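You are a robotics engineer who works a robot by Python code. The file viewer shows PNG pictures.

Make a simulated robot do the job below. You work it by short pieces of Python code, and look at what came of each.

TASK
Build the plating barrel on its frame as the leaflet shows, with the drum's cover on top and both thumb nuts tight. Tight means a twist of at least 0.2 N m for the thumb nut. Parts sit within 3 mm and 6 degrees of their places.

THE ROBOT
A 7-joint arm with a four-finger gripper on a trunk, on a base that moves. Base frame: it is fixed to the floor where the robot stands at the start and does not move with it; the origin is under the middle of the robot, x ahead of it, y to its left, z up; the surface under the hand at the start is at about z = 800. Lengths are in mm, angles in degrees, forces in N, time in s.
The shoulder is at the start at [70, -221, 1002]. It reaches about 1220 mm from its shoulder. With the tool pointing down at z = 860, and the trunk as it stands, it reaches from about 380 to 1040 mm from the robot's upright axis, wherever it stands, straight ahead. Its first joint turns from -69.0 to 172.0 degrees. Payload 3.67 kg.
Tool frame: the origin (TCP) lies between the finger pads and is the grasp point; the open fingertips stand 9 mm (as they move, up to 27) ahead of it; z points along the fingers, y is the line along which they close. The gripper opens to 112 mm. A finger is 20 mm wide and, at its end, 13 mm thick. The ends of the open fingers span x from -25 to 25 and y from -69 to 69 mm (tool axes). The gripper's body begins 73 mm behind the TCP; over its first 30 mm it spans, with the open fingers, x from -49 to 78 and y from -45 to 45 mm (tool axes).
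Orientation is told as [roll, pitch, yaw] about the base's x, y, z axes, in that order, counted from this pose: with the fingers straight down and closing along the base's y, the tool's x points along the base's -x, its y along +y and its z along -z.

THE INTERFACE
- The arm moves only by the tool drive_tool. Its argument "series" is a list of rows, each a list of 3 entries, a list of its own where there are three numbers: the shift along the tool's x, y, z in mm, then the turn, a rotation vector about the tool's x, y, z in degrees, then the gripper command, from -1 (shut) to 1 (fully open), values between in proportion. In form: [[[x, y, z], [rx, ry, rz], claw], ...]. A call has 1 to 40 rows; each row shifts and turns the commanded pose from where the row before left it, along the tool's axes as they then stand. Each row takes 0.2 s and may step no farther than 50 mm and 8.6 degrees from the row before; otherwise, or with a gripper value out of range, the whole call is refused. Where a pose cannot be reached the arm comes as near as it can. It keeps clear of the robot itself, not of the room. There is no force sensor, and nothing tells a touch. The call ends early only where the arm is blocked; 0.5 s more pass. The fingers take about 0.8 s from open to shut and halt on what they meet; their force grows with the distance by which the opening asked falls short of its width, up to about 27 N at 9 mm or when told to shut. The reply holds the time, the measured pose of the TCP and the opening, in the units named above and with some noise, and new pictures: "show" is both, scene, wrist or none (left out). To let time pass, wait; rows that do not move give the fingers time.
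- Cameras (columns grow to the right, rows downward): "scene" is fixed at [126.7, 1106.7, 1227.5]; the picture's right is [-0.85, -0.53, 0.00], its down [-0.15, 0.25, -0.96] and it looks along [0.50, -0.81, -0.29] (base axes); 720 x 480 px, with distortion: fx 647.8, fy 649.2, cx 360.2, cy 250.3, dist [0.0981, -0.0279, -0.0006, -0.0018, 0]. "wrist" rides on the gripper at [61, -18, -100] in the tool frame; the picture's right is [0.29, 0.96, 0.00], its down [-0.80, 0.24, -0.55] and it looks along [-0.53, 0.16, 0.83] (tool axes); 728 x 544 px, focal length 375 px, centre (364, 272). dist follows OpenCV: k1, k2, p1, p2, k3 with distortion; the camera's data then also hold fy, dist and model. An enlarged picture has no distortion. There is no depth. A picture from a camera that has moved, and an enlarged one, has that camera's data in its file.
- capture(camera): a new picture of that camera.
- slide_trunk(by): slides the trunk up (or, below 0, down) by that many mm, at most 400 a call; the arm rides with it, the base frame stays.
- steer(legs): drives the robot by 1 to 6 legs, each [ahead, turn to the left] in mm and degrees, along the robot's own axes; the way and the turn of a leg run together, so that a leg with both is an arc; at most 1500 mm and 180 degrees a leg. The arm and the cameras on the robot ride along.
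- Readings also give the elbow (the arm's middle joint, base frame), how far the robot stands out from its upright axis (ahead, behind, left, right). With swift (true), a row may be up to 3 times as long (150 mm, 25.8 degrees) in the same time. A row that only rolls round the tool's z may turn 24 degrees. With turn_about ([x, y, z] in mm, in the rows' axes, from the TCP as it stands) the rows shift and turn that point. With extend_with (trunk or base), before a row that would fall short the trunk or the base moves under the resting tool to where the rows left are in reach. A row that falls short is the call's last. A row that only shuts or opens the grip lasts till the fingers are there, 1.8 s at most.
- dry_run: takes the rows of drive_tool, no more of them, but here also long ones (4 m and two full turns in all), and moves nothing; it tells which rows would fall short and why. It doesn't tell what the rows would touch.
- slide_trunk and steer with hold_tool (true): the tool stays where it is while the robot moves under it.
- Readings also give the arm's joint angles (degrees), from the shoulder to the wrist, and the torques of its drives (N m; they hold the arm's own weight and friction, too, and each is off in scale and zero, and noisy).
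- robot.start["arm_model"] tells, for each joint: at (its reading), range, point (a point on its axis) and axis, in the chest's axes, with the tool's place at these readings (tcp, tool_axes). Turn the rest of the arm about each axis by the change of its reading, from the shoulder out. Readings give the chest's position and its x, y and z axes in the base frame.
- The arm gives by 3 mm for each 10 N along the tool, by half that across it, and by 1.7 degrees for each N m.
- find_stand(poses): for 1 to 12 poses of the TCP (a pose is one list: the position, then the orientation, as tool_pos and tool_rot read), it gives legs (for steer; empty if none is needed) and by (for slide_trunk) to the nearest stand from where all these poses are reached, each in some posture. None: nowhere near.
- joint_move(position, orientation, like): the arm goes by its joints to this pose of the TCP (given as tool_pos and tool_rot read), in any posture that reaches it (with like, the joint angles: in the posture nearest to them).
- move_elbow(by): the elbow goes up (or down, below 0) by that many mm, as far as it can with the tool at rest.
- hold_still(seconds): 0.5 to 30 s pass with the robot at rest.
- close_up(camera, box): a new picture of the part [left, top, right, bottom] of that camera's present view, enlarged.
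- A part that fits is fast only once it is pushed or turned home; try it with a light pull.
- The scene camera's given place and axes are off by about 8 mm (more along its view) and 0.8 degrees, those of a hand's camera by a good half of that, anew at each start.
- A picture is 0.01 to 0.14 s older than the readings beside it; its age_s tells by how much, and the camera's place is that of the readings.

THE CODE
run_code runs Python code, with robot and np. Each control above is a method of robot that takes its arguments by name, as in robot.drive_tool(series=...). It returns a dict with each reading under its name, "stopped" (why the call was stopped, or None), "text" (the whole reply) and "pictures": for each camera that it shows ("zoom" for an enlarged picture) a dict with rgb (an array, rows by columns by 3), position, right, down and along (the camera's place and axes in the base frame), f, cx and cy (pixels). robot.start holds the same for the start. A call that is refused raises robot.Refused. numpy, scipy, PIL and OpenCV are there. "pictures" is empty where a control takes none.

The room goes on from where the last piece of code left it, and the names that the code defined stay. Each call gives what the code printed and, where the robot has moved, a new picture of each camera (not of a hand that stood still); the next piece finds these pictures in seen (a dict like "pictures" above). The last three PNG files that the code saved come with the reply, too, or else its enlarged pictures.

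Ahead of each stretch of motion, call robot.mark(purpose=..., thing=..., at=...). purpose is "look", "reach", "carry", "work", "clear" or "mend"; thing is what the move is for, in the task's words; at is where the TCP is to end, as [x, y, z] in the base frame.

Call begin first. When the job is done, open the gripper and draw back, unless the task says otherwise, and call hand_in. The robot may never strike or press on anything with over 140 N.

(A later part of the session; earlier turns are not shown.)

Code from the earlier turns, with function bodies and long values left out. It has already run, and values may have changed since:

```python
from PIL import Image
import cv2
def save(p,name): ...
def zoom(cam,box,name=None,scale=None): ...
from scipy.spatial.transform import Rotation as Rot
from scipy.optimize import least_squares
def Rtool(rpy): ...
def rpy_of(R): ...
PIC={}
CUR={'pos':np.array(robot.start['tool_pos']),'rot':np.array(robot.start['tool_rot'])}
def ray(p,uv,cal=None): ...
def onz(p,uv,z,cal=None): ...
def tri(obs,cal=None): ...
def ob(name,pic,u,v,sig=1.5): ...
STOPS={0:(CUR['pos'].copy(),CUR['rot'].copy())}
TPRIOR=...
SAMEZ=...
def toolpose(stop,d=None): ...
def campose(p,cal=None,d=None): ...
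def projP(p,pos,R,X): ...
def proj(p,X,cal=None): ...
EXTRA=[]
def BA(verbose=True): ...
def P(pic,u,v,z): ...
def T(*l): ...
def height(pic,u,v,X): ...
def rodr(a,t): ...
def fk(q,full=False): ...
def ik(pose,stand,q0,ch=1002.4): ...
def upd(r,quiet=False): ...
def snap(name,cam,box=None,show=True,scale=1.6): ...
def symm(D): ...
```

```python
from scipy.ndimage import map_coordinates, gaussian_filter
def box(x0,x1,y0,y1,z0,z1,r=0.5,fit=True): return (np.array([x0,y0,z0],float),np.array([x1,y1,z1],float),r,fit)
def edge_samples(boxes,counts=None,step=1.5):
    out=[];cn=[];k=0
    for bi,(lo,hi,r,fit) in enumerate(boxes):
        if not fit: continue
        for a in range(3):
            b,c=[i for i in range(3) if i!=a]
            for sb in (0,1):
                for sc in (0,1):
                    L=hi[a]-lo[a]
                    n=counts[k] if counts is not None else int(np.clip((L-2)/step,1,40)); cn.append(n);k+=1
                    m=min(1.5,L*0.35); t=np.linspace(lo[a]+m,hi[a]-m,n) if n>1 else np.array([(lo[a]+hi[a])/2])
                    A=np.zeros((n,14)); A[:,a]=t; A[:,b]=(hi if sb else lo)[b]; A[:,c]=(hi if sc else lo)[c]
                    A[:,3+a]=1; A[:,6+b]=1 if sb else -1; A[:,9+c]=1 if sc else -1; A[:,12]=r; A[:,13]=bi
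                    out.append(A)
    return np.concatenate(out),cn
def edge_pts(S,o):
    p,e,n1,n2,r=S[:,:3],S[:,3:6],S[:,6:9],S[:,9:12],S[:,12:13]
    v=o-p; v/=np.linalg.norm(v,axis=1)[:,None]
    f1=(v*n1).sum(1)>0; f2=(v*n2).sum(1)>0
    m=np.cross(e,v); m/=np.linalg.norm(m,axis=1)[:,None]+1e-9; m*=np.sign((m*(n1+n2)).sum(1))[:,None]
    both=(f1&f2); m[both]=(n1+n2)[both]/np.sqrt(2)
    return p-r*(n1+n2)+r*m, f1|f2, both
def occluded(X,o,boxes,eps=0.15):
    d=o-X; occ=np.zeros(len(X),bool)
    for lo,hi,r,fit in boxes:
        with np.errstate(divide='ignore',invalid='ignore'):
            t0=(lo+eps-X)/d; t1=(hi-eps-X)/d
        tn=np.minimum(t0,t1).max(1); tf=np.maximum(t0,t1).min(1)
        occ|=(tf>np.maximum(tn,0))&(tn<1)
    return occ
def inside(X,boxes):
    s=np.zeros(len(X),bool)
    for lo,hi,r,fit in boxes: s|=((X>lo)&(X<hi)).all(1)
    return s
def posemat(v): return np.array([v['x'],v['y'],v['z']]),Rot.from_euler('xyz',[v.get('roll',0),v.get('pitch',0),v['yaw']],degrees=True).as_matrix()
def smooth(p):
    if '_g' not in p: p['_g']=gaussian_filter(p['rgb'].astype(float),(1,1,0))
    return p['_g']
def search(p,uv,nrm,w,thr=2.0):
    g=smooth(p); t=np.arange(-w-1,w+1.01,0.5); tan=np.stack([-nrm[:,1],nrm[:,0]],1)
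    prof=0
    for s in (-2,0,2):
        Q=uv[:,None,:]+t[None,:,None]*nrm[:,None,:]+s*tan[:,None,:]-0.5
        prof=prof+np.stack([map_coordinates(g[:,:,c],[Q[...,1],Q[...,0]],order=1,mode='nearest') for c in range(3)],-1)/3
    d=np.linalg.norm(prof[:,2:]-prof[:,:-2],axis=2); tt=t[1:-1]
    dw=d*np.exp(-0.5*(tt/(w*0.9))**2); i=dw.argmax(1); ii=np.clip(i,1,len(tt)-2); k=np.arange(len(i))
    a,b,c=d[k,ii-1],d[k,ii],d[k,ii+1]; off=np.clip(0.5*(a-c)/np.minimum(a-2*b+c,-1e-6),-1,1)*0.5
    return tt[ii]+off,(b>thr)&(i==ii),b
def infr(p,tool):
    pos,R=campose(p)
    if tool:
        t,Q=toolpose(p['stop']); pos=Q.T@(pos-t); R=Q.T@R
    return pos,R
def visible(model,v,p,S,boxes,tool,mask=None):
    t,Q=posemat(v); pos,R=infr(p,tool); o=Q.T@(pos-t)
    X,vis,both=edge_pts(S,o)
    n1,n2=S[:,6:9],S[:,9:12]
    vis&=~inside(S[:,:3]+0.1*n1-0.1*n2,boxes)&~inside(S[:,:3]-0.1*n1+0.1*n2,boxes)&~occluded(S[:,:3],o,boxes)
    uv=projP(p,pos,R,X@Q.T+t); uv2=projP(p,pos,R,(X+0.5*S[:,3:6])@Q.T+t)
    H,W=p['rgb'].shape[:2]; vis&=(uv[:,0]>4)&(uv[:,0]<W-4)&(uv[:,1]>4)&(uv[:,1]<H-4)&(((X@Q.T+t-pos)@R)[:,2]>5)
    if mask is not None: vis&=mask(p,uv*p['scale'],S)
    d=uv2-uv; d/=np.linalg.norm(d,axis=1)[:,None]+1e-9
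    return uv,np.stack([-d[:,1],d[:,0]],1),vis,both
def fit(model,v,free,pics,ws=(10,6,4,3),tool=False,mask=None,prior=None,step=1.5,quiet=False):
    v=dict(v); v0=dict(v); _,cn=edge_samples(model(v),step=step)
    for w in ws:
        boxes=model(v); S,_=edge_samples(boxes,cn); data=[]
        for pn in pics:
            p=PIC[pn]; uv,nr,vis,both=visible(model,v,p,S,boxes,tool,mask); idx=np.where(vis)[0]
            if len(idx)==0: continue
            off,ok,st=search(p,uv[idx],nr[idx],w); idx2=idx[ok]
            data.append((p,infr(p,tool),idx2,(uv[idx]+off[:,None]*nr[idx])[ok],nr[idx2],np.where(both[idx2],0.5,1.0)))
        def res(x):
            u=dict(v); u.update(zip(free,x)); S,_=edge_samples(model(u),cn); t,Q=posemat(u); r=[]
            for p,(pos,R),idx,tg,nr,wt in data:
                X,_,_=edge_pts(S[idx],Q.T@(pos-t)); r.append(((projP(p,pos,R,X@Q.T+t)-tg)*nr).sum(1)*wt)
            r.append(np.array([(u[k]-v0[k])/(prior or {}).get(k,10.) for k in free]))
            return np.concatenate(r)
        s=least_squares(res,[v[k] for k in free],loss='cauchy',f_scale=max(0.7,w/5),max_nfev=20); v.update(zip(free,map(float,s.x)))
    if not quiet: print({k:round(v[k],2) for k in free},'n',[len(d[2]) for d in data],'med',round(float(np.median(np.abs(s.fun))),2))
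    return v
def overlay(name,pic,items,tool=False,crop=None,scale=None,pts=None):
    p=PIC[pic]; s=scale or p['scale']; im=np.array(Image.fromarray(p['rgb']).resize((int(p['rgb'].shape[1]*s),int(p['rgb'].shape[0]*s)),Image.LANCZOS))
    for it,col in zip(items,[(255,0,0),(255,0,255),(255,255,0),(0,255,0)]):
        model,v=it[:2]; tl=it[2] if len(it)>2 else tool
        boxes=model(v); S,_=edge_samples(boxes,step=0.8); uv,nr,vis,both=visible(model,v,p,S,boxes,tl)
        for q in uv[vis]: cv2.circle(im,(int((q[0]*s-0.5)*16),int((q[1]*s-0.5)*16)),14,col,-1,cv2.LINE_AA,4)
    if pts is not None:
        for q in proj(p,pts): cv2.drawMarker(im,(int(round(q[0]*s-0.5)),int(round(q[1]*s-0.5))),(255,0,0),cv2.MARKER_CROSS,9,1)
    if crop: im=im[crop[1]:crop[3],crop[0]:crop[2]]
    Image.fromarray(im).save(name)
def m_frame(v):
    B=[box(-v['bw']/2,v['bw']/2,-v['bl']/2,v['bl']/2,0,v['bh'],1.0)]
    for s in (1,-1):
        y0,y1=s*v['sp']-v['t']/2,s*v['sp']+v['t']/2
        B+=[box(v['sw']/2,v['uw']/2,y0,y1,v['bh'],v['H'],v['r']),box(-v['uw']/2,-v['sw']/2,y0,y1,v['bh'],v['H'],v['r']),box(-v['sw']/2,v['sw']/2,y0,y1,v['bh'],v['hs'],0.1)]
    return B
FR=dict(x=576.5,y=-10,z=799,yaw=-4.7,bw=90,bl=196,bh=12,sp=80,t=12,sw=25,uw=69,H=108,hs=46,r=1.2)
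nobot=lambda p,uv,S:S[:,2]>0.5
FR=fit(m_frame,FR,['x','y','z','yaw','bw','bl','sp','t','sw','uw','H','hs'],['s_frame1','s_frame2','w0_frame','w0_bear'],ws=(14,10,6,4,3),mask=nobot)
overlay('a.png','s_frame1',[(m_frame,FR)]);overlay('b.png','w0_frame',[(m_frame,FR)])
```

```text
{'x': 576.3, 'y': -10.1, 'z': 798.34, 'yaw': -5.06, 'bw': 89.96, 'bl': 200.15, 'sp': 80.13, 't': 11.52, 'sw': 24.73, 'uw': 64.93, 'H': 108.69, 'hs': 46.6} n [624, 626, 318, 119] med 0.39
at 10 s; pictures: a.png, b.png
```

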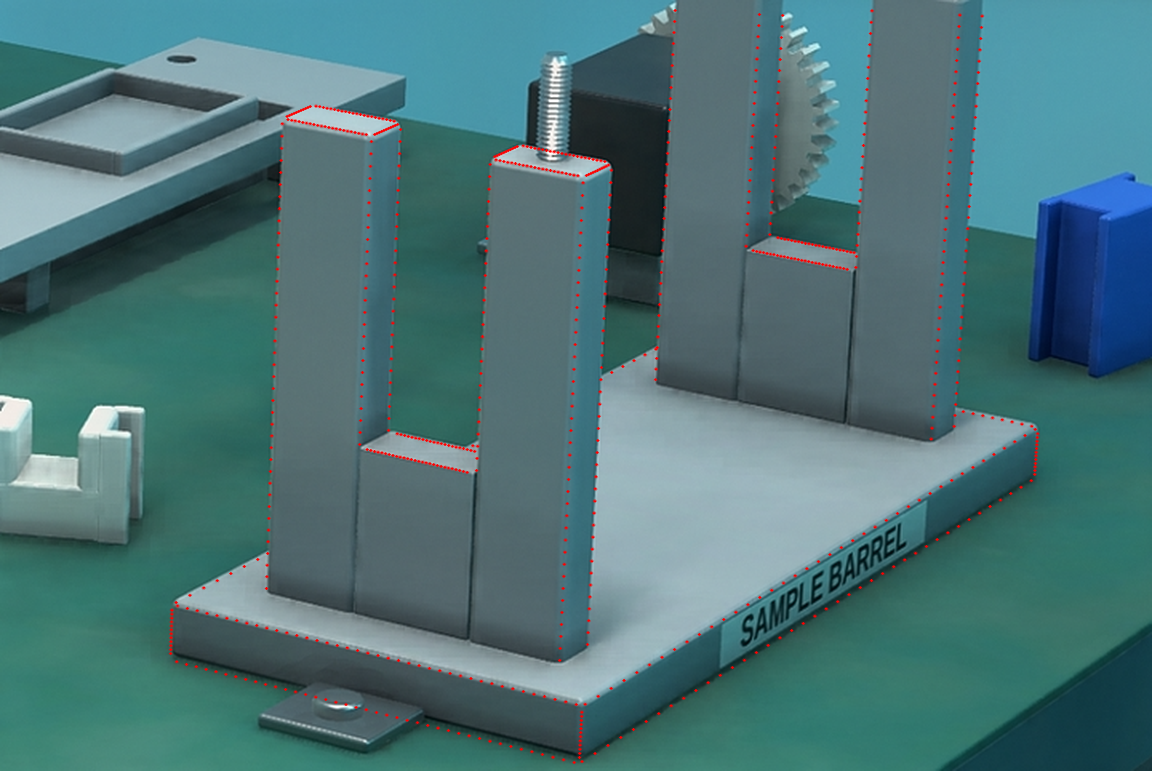

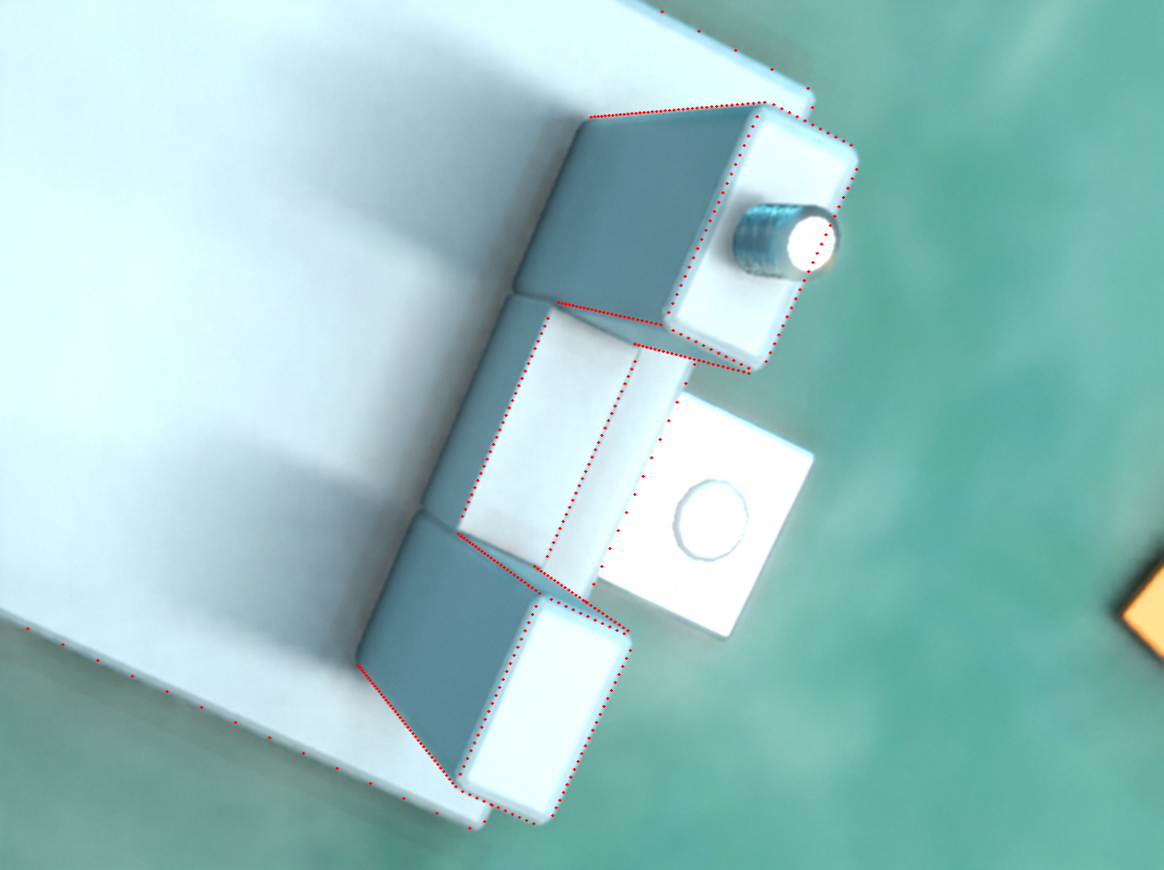

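```python
def m_bear(v):
    W,T_,H,f,cw,nw,nh=v['W'],v['T'],v['H'],v['f'],v['cw'],v['nw'],v['nh']
    B=[box(-cw/2,cw/2,-T_/2,T_/2,0,nh,0.3)]
    for s in (1,-1):
        a,b=sorted([s*nw/2,s*cw/2]); B.append(box(a,b,-T_/2,T_/2,nh,H,0.7))
        a,b=sorted([s*cw/2,s*W/2])
        B+=[box(a,b,T_/2-f,T_/2,0,H,0.7),box(a,b,-T_/2,-T_/2+f,0,H,0.7)]
    return B
def m_keep(v):
    W,T_,H,f,cw=v['W'],v['T'],v['H'],v['f'],v['cw']
    return [box(-cw/2,cw/2,-T_/2+f,T_/2-f,0,H,0.5),box(-W/2,W/2,T_/2-f,T_/2,0,H,0.7),box(-W/2,W/2,-T_/2,-T_/2+f,0,H,0.7)]
ZT=799.3
B2=dict(x=748,y=645,z=ZT,yaw=0,W=34.5,T=19,H=23.5,f=3,cw=24,nw=14,nh=11)
B2=fit(m_bear,B2,['x','y','z','yaw'],['s_bear2','w1_d'],ws=(14,10,6))
B2=fit(m_bear,B2,['x','y','z','yaw','W','T','H','f','cw','nw','nh'],['s_bear2','w1_d'],ws=(6,4,3))
overlay('a.png','s_bear2',[(m_bear,B2)],crop=(300,50,800,450));overlay('b.png','w1_d',[(m_bear,B2)],crop=(200,250,700,750))
snap('w0x','wrist',[340,110,390,170],show=False)
B1=dict(B2,x=684.8,y=30,yaw=17)
B1=fit(m_bear,B1,['x','y','z','yaw'],['s_drum','s_cover','w0_bear'],ws=(10,6,4,3))
K1=dict(x=747,y=385,z=ZT,yaw=-2,W=34.5,T=19,H=37,f=3,cw=24)
K1=fit(m_keep,K1,['x','y','z','yaw'],['s_nut','w1_c'],ws=(14,10,6))
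K1=fit(m_keep,K1,['x','y','z','yaw','W','T','H','f','cw'],['s_nut','w1_c'],ws=(6,4,3))
overlay('c.png','w1_c',[(m_keep,K1)],crop=(400,150,750,550))
```

```text
{'x': 749.0, 'y': 644.14, 'z': 799.67, 'yaw': -0.59} n [195, 169] med 0.85
{'x': 748.92, 'y': 644.13, 'z': 800.0, 'yaw': -0.6, 'W': 33.74, 'T': 19.1, 'H': 22.94, 'f': 3.3, 'cw': 24.07, 'nw': 13.76, 'nh': 10.64} n [191, 183] med 0.4
{'x': 684.62, 'y': 30.26, 'z': 799.9, 'yaw': 17.04} n [173, 173, 163] med 0.46
{'x': 746.42, 'y': 385.45, 'z': 799.34, 'yaw': -2.58} n [219, 192] med 0.37
{'x': 746.18, 'y': 385.48, 'z': 799.38, 'yaw': -2.46, 'W': 33.8, 'T': 18.95, 'H': 37.0, 'f': 3.18, 'cw': 23.56} n [219, 191] med 0.18
at 10 s; pictures: a.png, b.png, c.png
```

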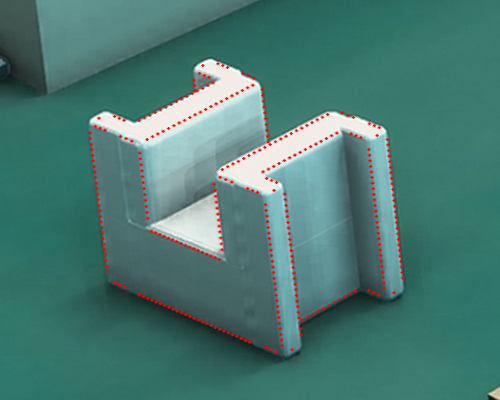

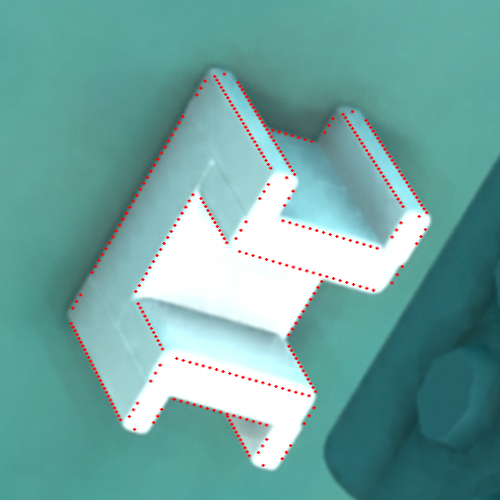

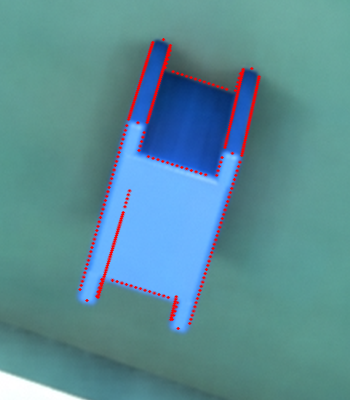

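```python
from scipy.spatial.transform import Slerp
CMD={'pos':CUR['pos'].copy(),'R':Rtool(CUR['rot']),'claw':1.0}
def claw_of(w): return float(np.clip(w/56.-1,-1,1))
def plan(wps,vmax=42,wmax=8.0,acc=13,blend=50,start=None):
    # wps: dicts pos, rot(rpy) or R, w (opening mm), v (speed cap for the segment that ends here), b (blend)
    st=start or CMD
    Ps=[st['pos']];Rs=[st['R']];Cs=[st['claw']];Vs=[];Bs=[0]
    for w in wps:
        Ps.append(np.array(w.get('pos',Ps[-1]),float)); Rs.append(w['R'] if 'R' in w else Rtool(w['rot']) if 'rot' in w else Rs[-1])
        Cs.append(claw_of(w['w']) if 'w' in w else Cs[-1]); Vs.append(w.get('v',vmax)); Bs.append(w.get('b',blend))
    n=len(wps); Ps=np.array(Ps)
    rv=[np.zeros(3)]
    RR=Rot.from_matrix(np.array(Rs)); sl=Slerp(np.arange(n+1),RR)
    L=np.linalg.norm(np.diff(Ps,axis=0),axis=1)
    u=np.linspace(0,n,n*400+1); X=np.stack([np.interp(u,np.arange(n+1),Ps[:,k]) for k in range(3)],1)
    for i in range(1,n):
        if Bs[i]<=0 or L[i-1]<1e-6 or L[i]<1e-6: continue
        fa=min(Bs[i]/L[i-1],0.5 if i>1 else 0.8); fb=min(Bs[i]/L[i],0.5 if i<n-1 else 0.8)
        A=Ps[i]+fa*(Ps[i-1]-Ps[i]); B=Ps[i]+fb*(Ps[i+1]-Ps[i]); m=(u>=i-fa)&(u<=i+fb)
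        t=np.where(u[m]<i,0.5*(u[m]-(i-fa))/fa,0.5+0.5*(u[m]-i)/fb)[:,None]
        X[m]=(1-t)**2*A+2*t*(1-t)*Ps[i]+t*t*B
    Q=sl(u); C=np.interp(u,np.arange(n+1),Cs)
    dp=np.linalg.norm(np.diff(X,axis=0),axis=1); da=np.degrees((Q[:-1].inv()*Q[1:]).magnitude())
    ds=np.maximum(np.maximum(dp,da*vmax/wmax),1e-7)
    cap=np.array([Vs[min(int(x),n-1)] for x in (u[:-1]+u[1:])/2],float)
    v=np.concatenate([[0.],np.minimum(cap[:-1],cap[1:]),[0.]])
    for i in range(1,len(v)): v[i]=min(v[i],np.sqrt(v[i-1]**2+2*acc*ds[i-1]))
    for i in range(len(v)-2,-1,-1): v[i]=min(v[i],np.sqrt(v[i+1]**2+2*acc*ds[i]))
    t=np.concatenate([[0],np.cumsum(ds/np.maximum((v[:-1]+v[1:])/2,1e-6))]); N=max(1,int(np.ceil(t[-1]-1e-6)))
    uu=np.interp(np.linspace(0,t[-1],N+1)[1:],t,u); uu[-1]=n
    out=[(np.array([np.interp(x,u,X[:,k]) for k in range(3)]),sl(x).as_matrix(),float(np.interp(x,u,C))) for x in uu]
    return out
def rows_of(seq,start=None):
    st=start or CMD; p,R=st['pos'],st['R']; rows=[]
    for q,Q,c in seq:
        rows.append([[round(float(x),3) for x in R.T@(q-p)],[round(float(x),3) for x in np.degrees(Rot.from_matrix(R.T@Q).as_rotvec())],round(c,4)]); p,R=q,Q
    return rows
def run(seq,quiet=False,**kw):
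    assert len(seq)<=40,len(seq)
    r=robot.drive_tool(series=rows_of(seq),**kw); upd(r,quiet)
    CMD.update(pos=seq[-1][0].copy(),R=seq[-1][1].copy(),claw=seq[-1][2])
    if not quiet or r['stopped']: print('  rows',len(seq),'err pos',CUR['pos']-CMD['pos'],'err rot',np.degrees(Rot.from_matrix(Rtool(CUR['rot'])@CMD['R'].T).as_rotvec()),r['stopped'])
    return r
def dry(seq):
    r=robot.dry_run(series=rows_of(seq)); print('dry',len(seq),r['text'])
seq=plan([dict(pos=[748.9,644.1,945],rot=[0,0,-0.6],w=50),dict(pos=[748.9,644.1,885],v=25)])
dry(seq)
```

```text
dry 14 every row is in reach
at 10 s; pictures: scene, wrist
```

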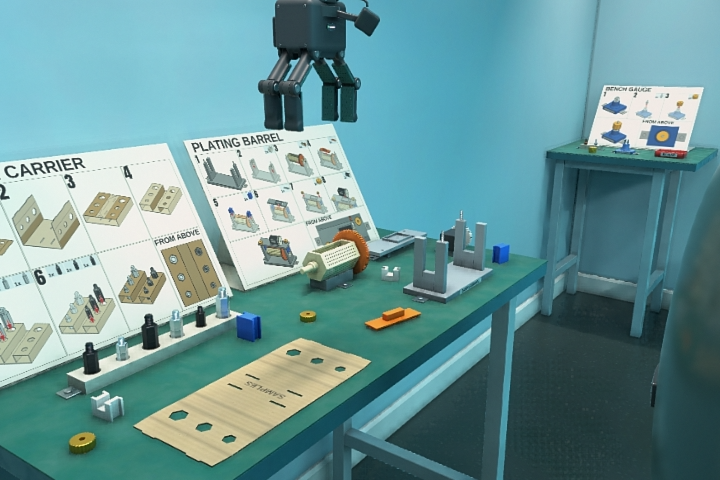

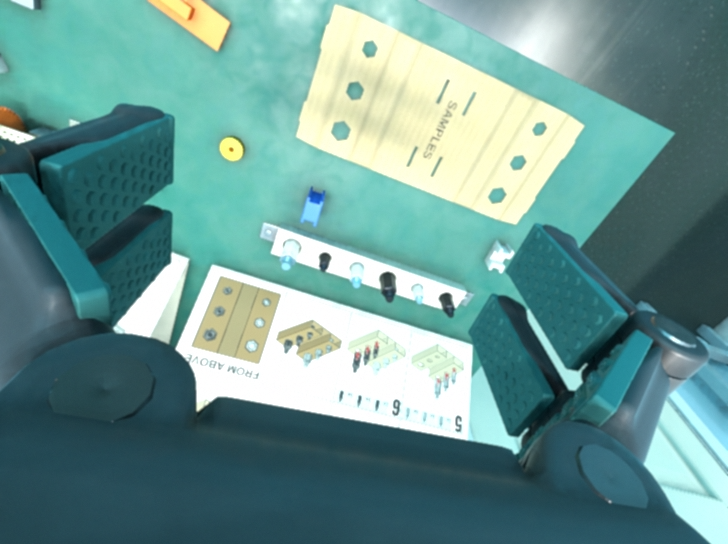

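```python
seq=plan([dict(pos=[748.9,644.1,945],rot=[0,0,-0.6],w=44),dict(pos=[748.9,644.1,875],v=25)])
robot.mark(purpose='reach',thing='first white bearing',at=[748.9,644.1,834.5])
r=run(seq)
snap('w2','wrist',None)
snap('s2','scene',[20,270,200,430])
```

```text
stop 2 t 13.0 pos [748.5 644.6 875.2] rot [ 0.1  0.1 -0.5] open 43.5 
  q [129.4 -15.7  37.7  70.4 -22.4 -61.9  47.5] tq [ 46.17  15.16   5.51 -16.75   0.11  -0.3    0.1 ] chest [-30.6, 390.1, 1001.0] stopped None
  rows 14 err pos [-0.4  0.5  0.2] err rot [0.1 0.1 0.1] None
at 13 s; pictures: scene, wrist, w2.png, s2.png
```

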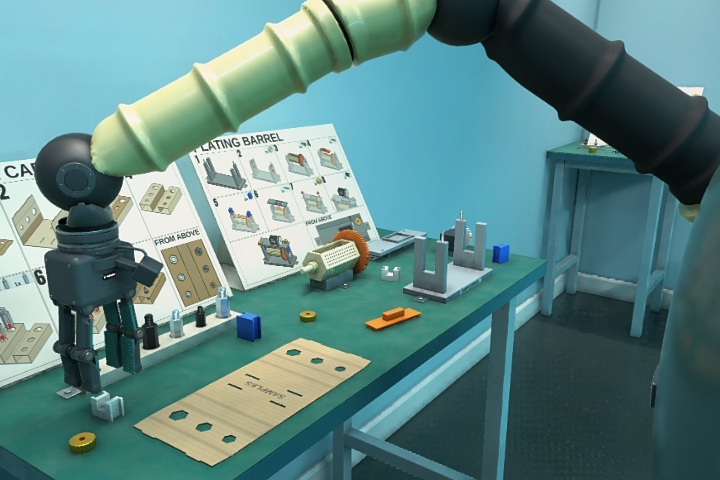

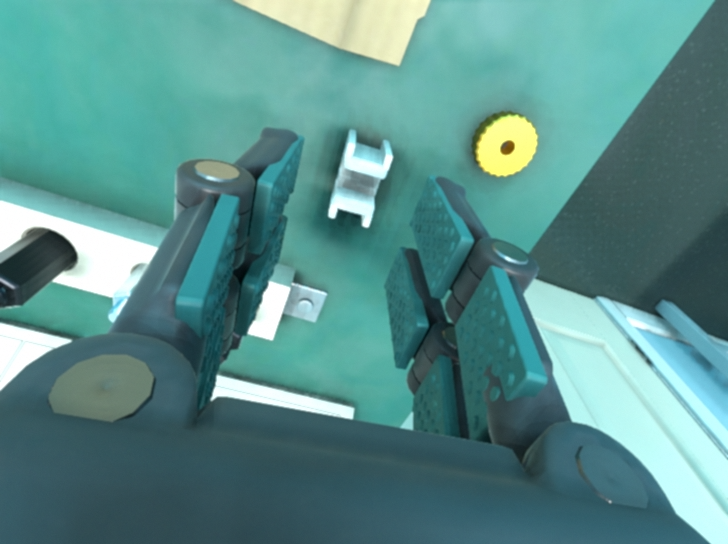

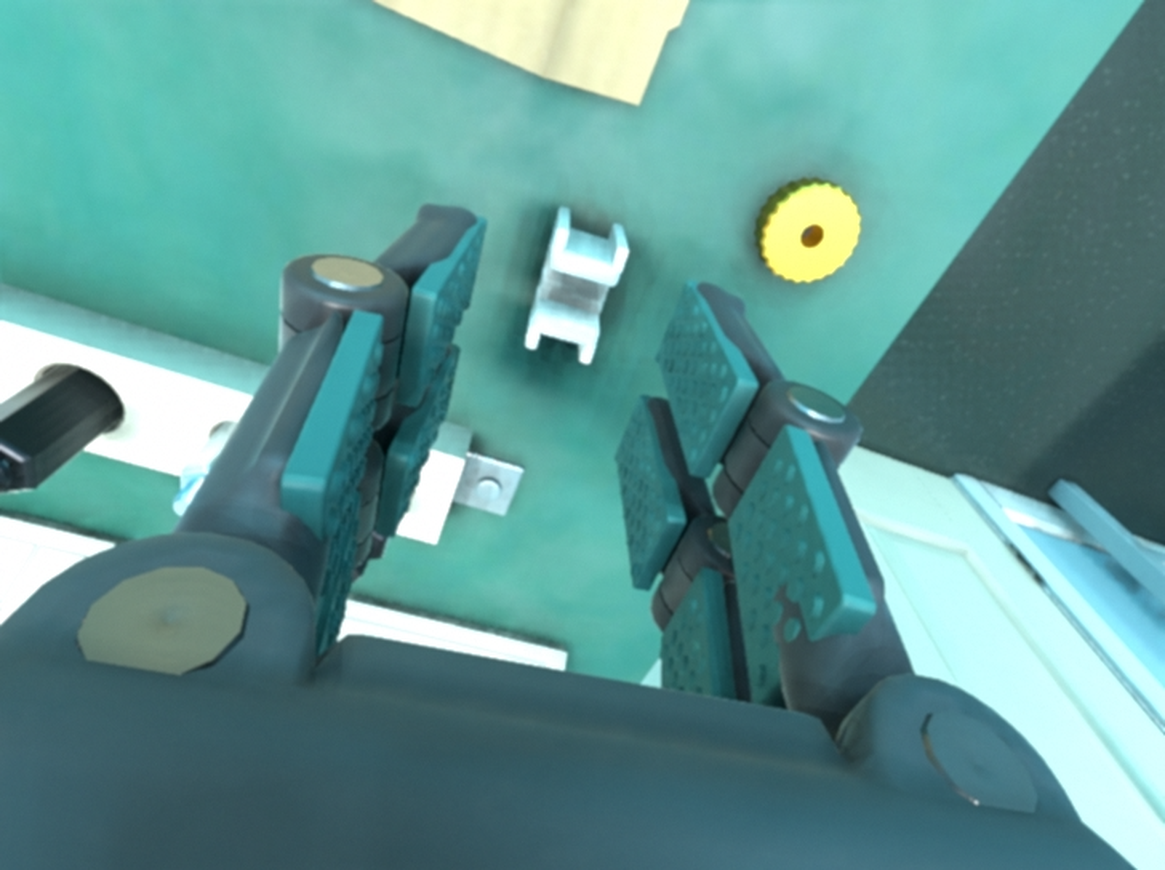

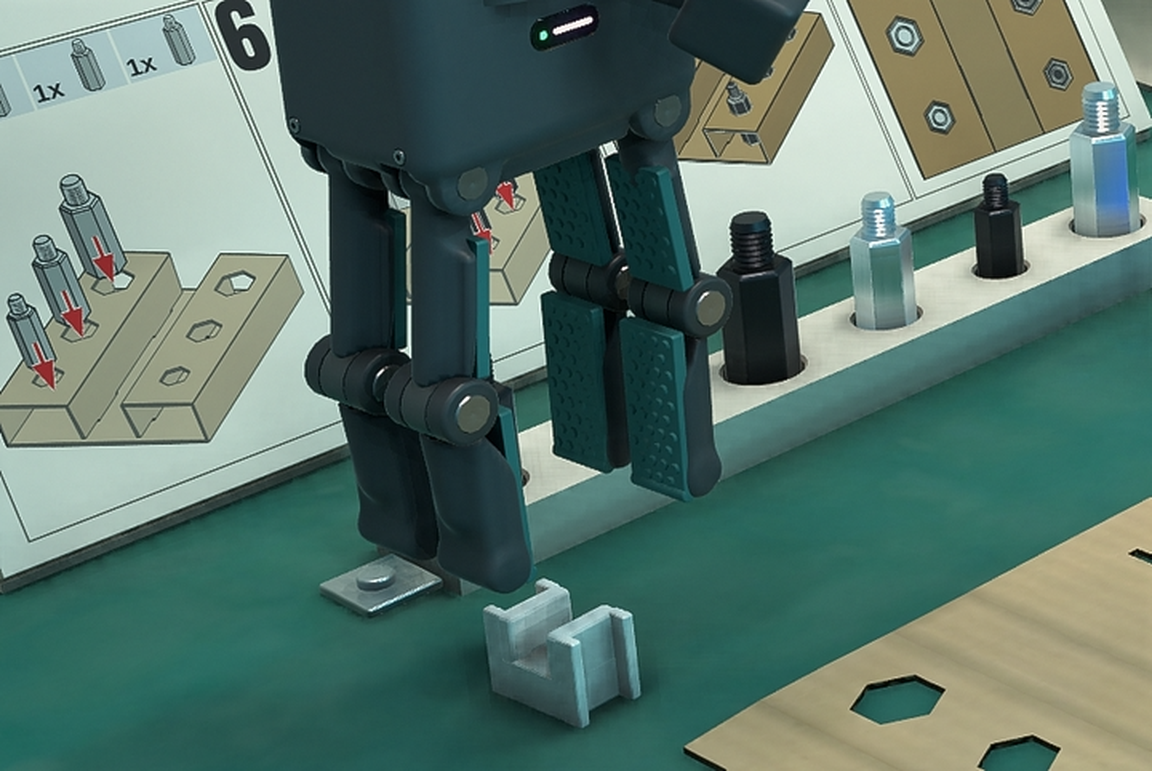

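```python
snap('w2a','wrist',[320,20,560,200]);
snap('w2b','wrist',[250,110,490,340]);
snap('s2a','scene',[35,225,185,345]);
```

```text
at 13 s; pictures: w2a.png, w2b.png, s2a.png
```

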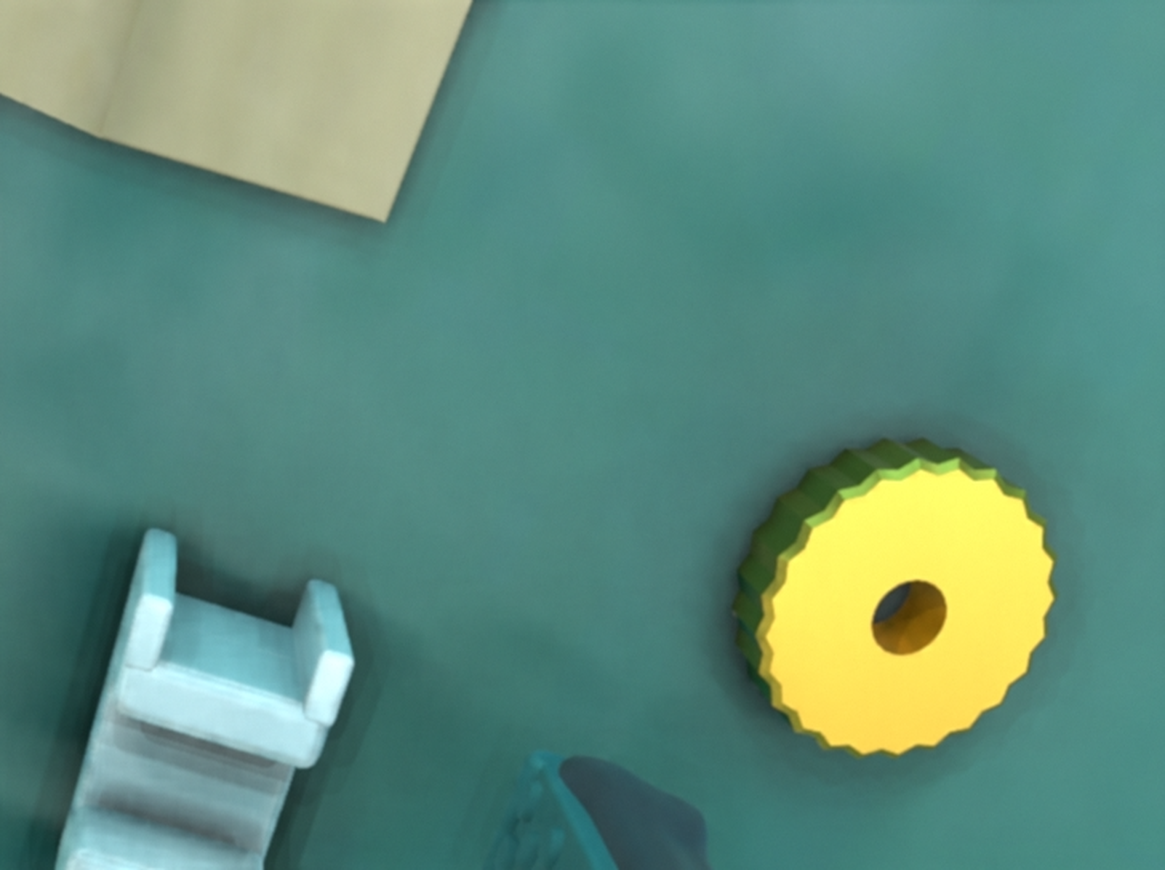

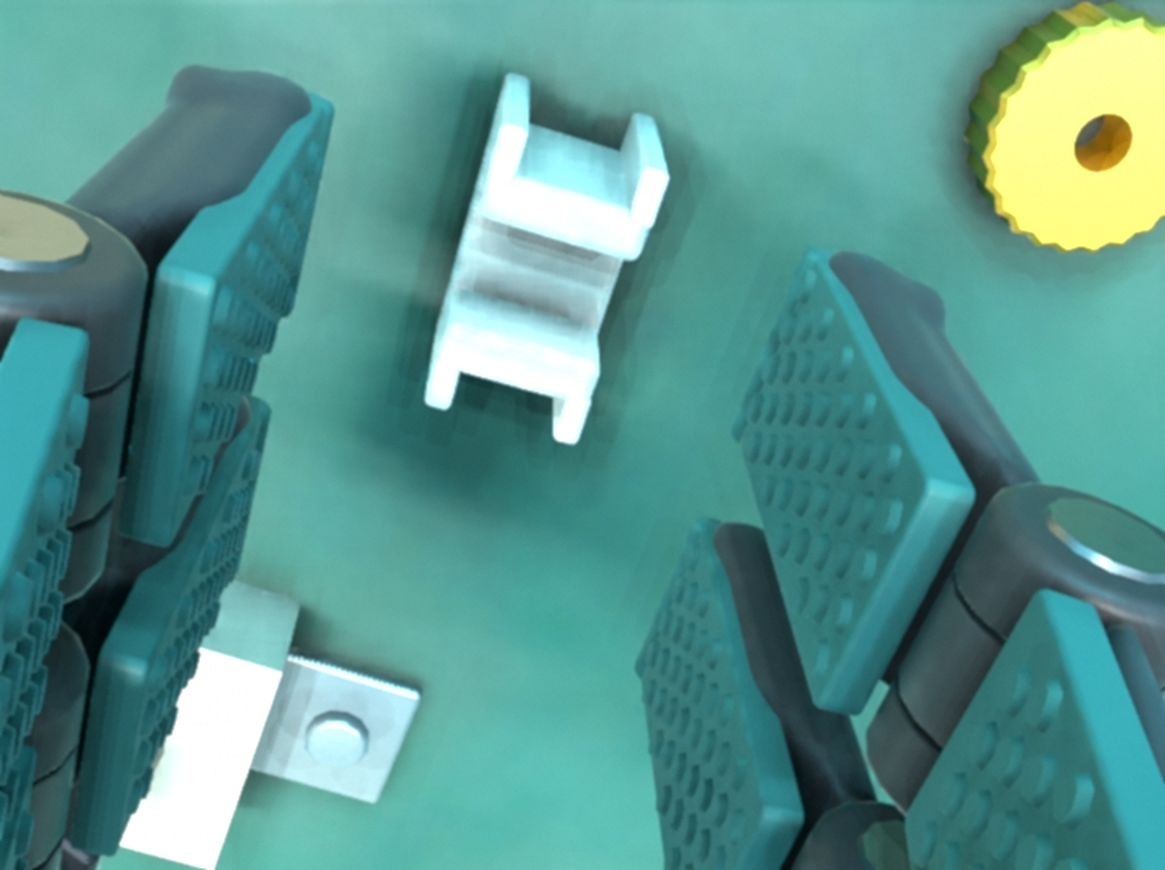

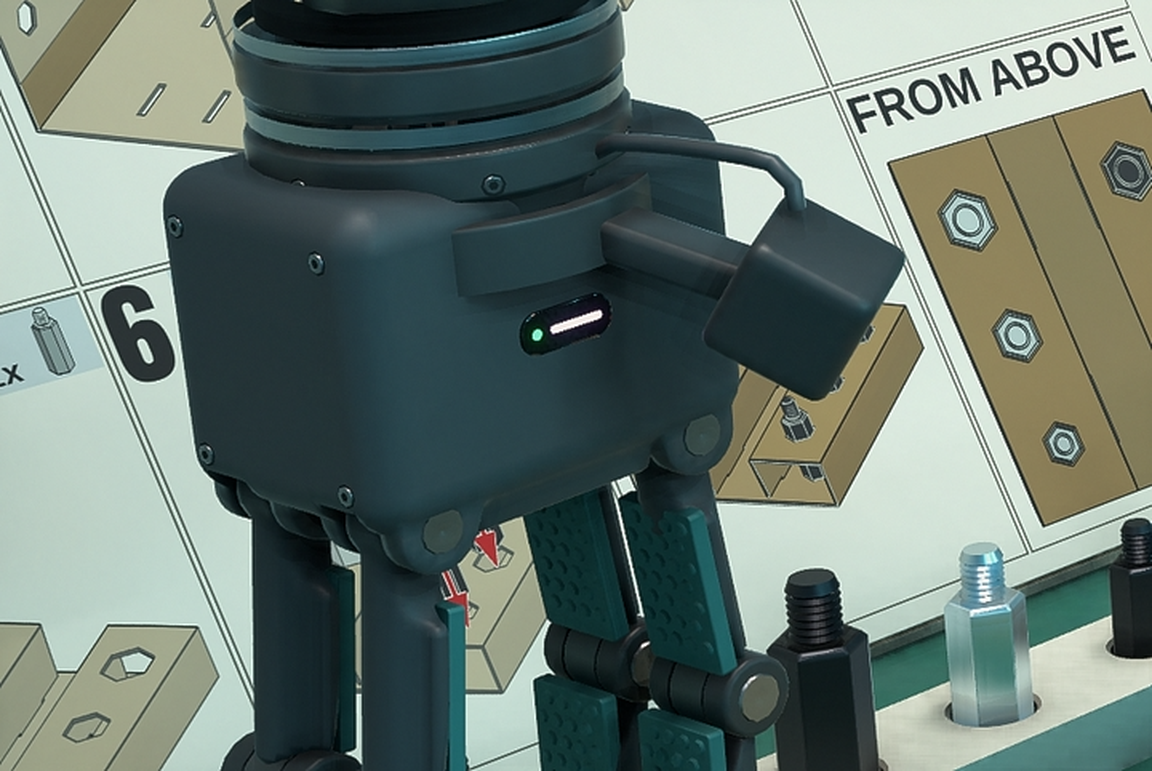

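```python
snap('w2c','wrist',[30,330,190,450]);
snap('w2d','wrist',[530,410,690,530]);
snap('w2e','wrist',[160,130,280,220]);
```

```text
at 13 s; pictures: w2c.png, w2d.png, w2e.png
```

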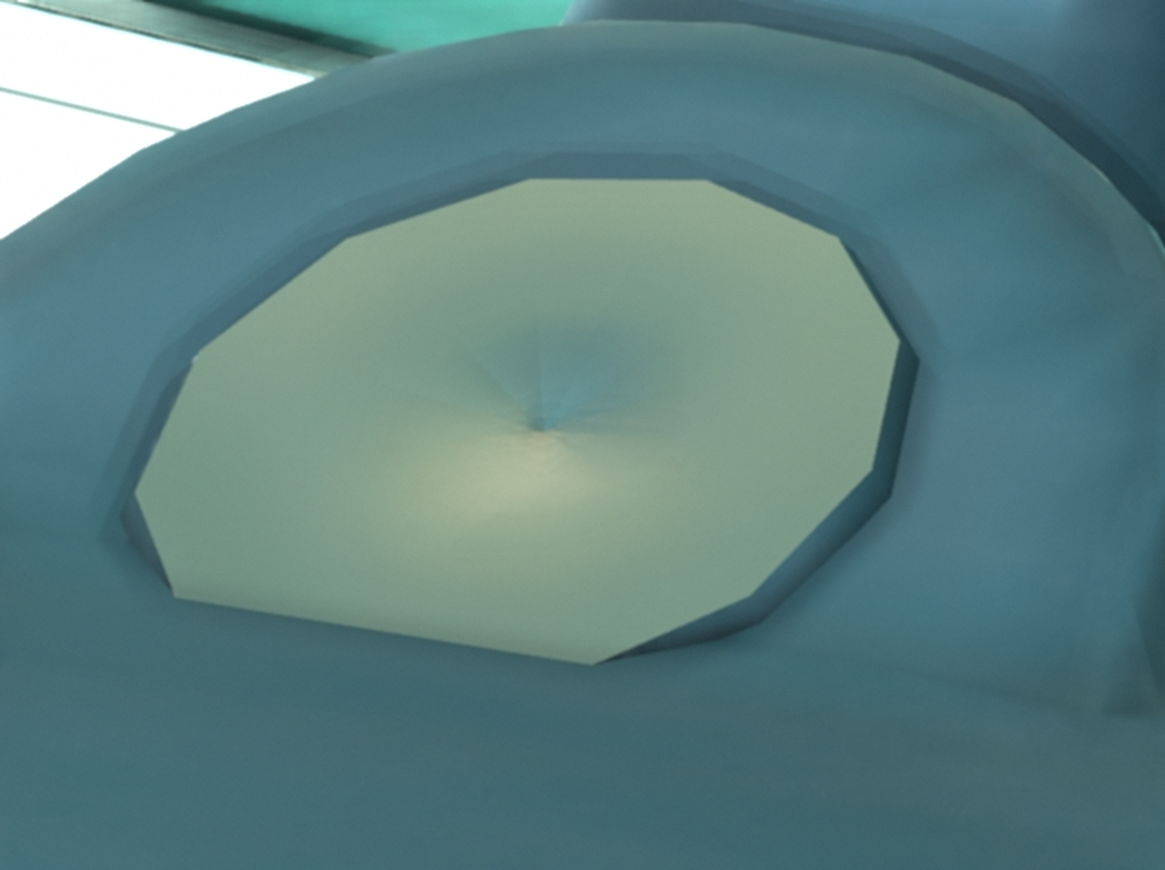

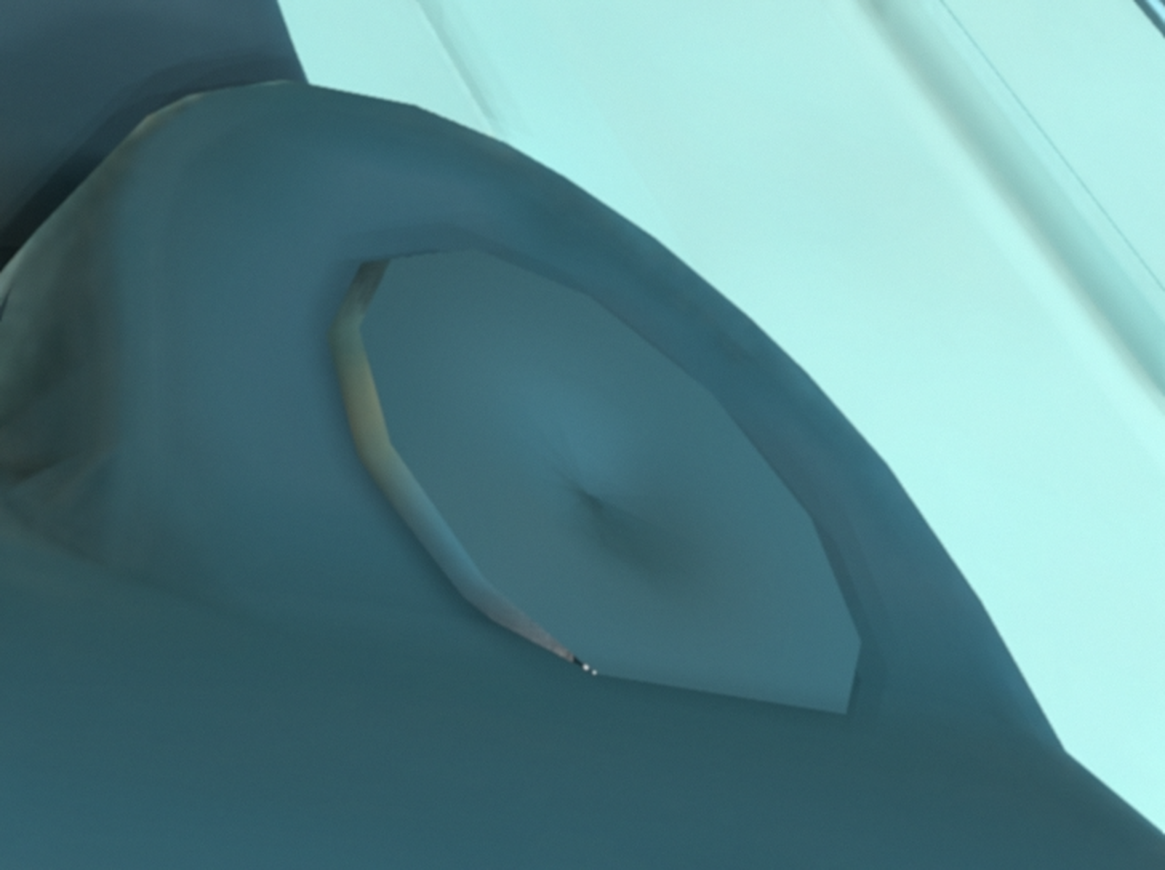

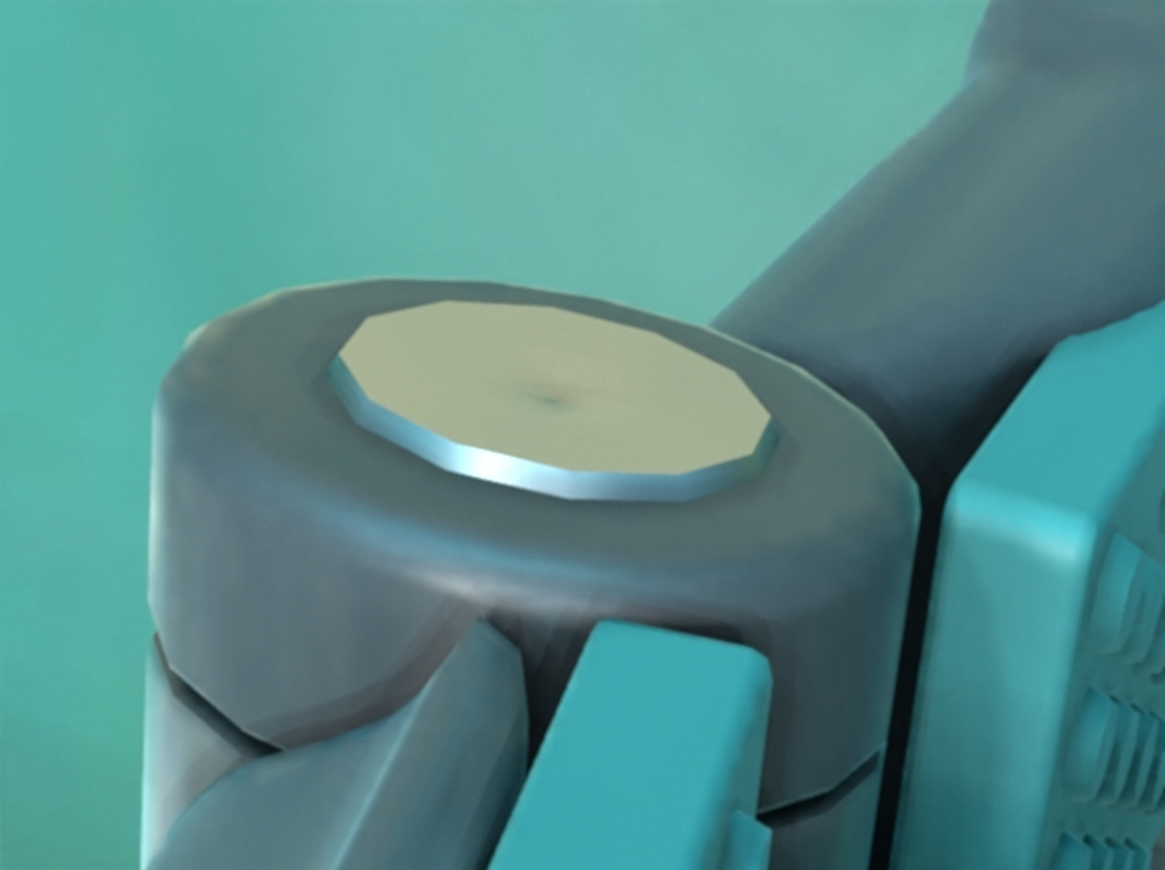

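```python
for n,l in {
 'card3':[('w2a',385,222),('s2',685,749)],
 'nut2':[('s_bear2',316,556),('w2a',909,617),('w2b',1103,142)],
 'tabS':[('s_bear2',177,101),('w2b',336,741)],
 'T:scr1':[('s2a',176,227)],'T:scr2':[('s2a',317,264)],'T:scr3':[('s2a',206,454)],'T:scr4':[('s2a',346,496)],
 'T:hub3':[('s2a',443,531),('w2d',599,502,6)],'T:hub4':[('s2a',701,436),('w2c',543,429,6)],
 'T:k44p':[('s2',473,413),('w2',817,402,1.5)],'T:k44m':[('s2',711,308),('s2a',762,697),('w2e',548,398,4)],
}.items():
    for o in l: ob(n,*o)
TPRIOR.update({'T:k44p':([26,35,-22],20),'T:k44m':([26,-35,-22],20)})
def symm2(D):
    a,b,c,d=[D['T:scr%d'%i] for i in (1,2,3,4)]
    return np.array([a[0]+b[0],c[0]+d[0],a[1]-b[1],c[1]-d[1],a[1]-c[1],a[2]-b[2],c[2]-d[2],a[0]-c[0],D['T:k44p'][0]-D['T:k44m'][0],D['T:k44p'][0]-D['T:hub1'][0],D['T:padA'][0]+D['T:padB'][0]])/0.25
EXTRA[:]=[symm,symm2]
SAMEZ[2]=(['tabL','tabD','tabS'],0.2); SAMEZ.append((['nut1','nut2'],0.15))
for pn in ['w0_frame','w1_a','w2a']:
    p=PIC[pn]; t,rot=STOPS[p['stop']]; campose(p); R=Rtool(rot); print(R.T@(p['position']-t), Rot.from_matrix(R.T@p['_R']).as_rotvec(degrees=True))
BA()
B2=fit(m_bear,B2,['x','y','z','yaw','W','T','H','f','cw','nw','nh'],['s_bear2','w2b','s2'],ws=(10,6,4,3))
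overlay('a.png','w2b',[(m_bear,B2)],crop=(350,20,750,480))
```

```text
[ 60.5 -18.6 -99.7] [-28.9  -21.34  71.07]
[ 60.33 -16.77 -99.07] [-28.87 -21.42  71.05]
[ 60.52 -17.55 -99.23] [-28.9  -21.54  71.08]
rms 0.3891649777785575 scene [ 5.18 -4.81 -2.4  -0.09  1.12 -0.18] [1.07 1.46 0.85 0.06 0.07 0.05] 
wrist [ 4.25  2.11 -1.08 -0.14  0.28 -0.09] [0.21 0.64 0.91 0.09 0.08 0.08]
stop 0 [ 0.07  0.05 -0.02  0.01 -0.03  0.  ]
stop 1 [-0.24 -0.14 -0.1  -0.02  0.08 -0.03]
stop 2 [ 0.17  0.08  0.12  0.01 -0.02  0.03]
studL [558.45  75.09 927.63] [0.59 0.44 1.09]
studR [590.06 -88.44 927.49] [0.71 0.55 1.11]
tabL [583.71 104.78 805.31] [0.71 0.53 1.12]
covA [611.31 258.11 806.43] [0.65 0.53 1.11]
covB [583.23 267.92 806.45] [0.64 0.54 1.12]
covC [549.76 171.51 806.44] [0.68 0.53 1.12]
covD [577.89 161.47 806.49] [0.68 0.52 1.12]
nut1 [705.78 282.99 811.02] [0.66 0.5  1.12]
card1 [672.12 350.75 801.76] [0.63 0.5  1.12]
tabD [738.02 114.68 805.33] [0.79 0.54 1.13]
dh1 [755.87 155.32 868.58] [0.67 0.48 1.12]
dh2 [746.79 156.06 853.  ] [0.68 0.49 1.13]
dh3 [748.67  71.71 868.55] [0.72 0.5  1.13]
dh4 [739.7   72.54 853.  ] [0.73 0.51 1.13]
slotL_pp [593.61  77.58 845.51] [0.69 0.5  1.11]
slotL_mp [569.03  79.45 845.61] [0.68 0.51 1.11]
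slotL_pm [592.67  66.34 845.68] [0.69 0.5  1.11]
brH1 [757.24 -67.75 821.33] [0.87 0.64 1.17]
brC1 [751.63 -47.29 821.28] [0.85 0.62 1.17]
card2 [538.85 362.32 801.72] [0.61 0.57 1.15]
cdot1 [645.08 356.1  801.99] [0.64 0.52 1.13]
cdot2 [545.38 416.66 802.01] [0.62 0.63 1.15]
T:padA [-25.23 -56.51   9.24] [0.54 1.08 1.04]
T:padB [ 25.3  -57.9    9.23] [0.55 1.26 1.04]
T:scr1 [ -19.08   40.75 -129.36] [0.19 0.42 1.06]
T:scr2 [  19.07   40.75 -129.41] [0.21 0.44 1.06]
T:scr3 [-19.11  40.8  -87.44] [0.19 0.41 1.05]
T:scr4 [ 19.05  40.8  -87.48] [0.21 0.43 1.06]
card3 [698.28 650.76 801.75] [0.56 0.41 1.12]
card4 [564.78 662.12 801.94] [0.59 0.5  1.16]
cdot3 [631.75 637.45 801.86] [0.61 0.48 1.14]
so1 [807.99 374.8  866.1 ] [0.7  0.48 1.15]
T:hub1 [ 26.24  69.25 -40.48] [0.39 0.5  1.07]
T:hub2 [ 26.2  -69.21 -40.35] [0.4  0.54 1.07]
T:hub3 [ 26.21  27.99 -78.25] [0.35 0.2  1.05]
T:hub4 [ 26.23 -27.97 -78.21] [0.37 0.21 1.05]
nut2 [714.07 705.69 811.03] [0.56 0.42 1.12]
tabS [830.59 638.84 805.22] [0.81 0.45 1.14]
T:k44p [ 26.23  34.95 -22.68] [0.39 0.3  1.11]
T:k44m [ 26.11 -35.3  -22.86] [0.41 0.24 1.1 ]
{'x': 751.14, 'y': 643.04, 'z': 796.38, 'yaw': -0.92, 'W': 34.54, 'T': 19.01, 'H': 23.58, 'f': 3.11, 'cw': 23.43, 'nw': 14.23, 'nh': 10.88} n [166, 139, 172] med 0.3
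at 13 s; pictures: a.png
```

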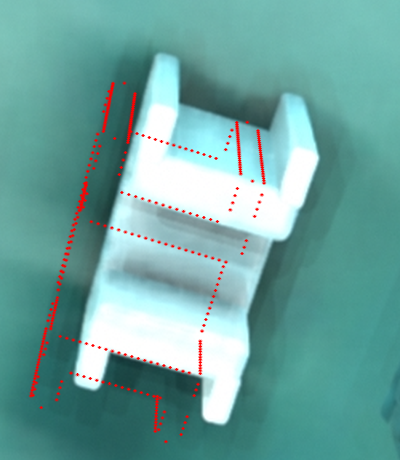

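```python
print(PIC['w2a']['position'],seen['wrist']['position'])
for i in range(3):
    r=robot.hold_still(seconds=0.5); c=robot.capture(camera='wrist')['pictures']['wrist']
    print(r['time'],r['tool_pos'],r['tool_rot'],r['joint angles'],r['joint torques'],r['chest position'],c['position'],list(c['right']),list(c['along']))
```

```text
[688.  627.4 974.5] [688.  627.4 974.5]
13.5 [748.5, 644.6, 875.2] [0.1, 0.1, -0.5] [129.4, -15.7, 37.7, 70.4, -22.4, -61.9, 47.5] [45.47, 15.31, 5.98, -17.21, 0.25, -0.25, 0.23] [-30.6, 390.1, 1001.0] [688.  627.3 974.5] [np.float64(-0.2784), np.float64(0.9605), np.float64(0.0017)] [np.float64(0.5315), np.float64(0.1556), np.float64(-0.8327)]
14.0 [748.5, 644.6, 875.3] [0.1, 0.1, -0.5] [129.4, -15.7, 37.7, 70.4, -22.4, -61.9, 47.5] [45.42, 15.14, 6.48, -17.0, 0.17, -0.3, 0.12] [-30.7, 390.1, 1001.0] [688.  627.3 974.6] [np.float64(-0.2784), np.float64(0.9605), np.float64(0.0017)] [np.float64(0.5315), np.float64(0.1556), np.float64(-0.8327)]
14.5 [748.5, 644.6, 875.2] [0.1, 0.1, -0.5] [129.4, -15.7, 37.7, 70.4, -22.4, -61.9, 47.5] [45.33, 15.27, 5.75, -17.03, 0.15, -0.31, 0.14] [-30.7, 390.1, 1001.0] [688.  627.3 974.6] [np.float64(-0.2785), np.float64(0.9605), np.float64(0.0017)] [np.float64(0.5315), np.float64(0.1556), np.float64(-0.8327)]
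at 15 s; pictures: scene, wrist
```

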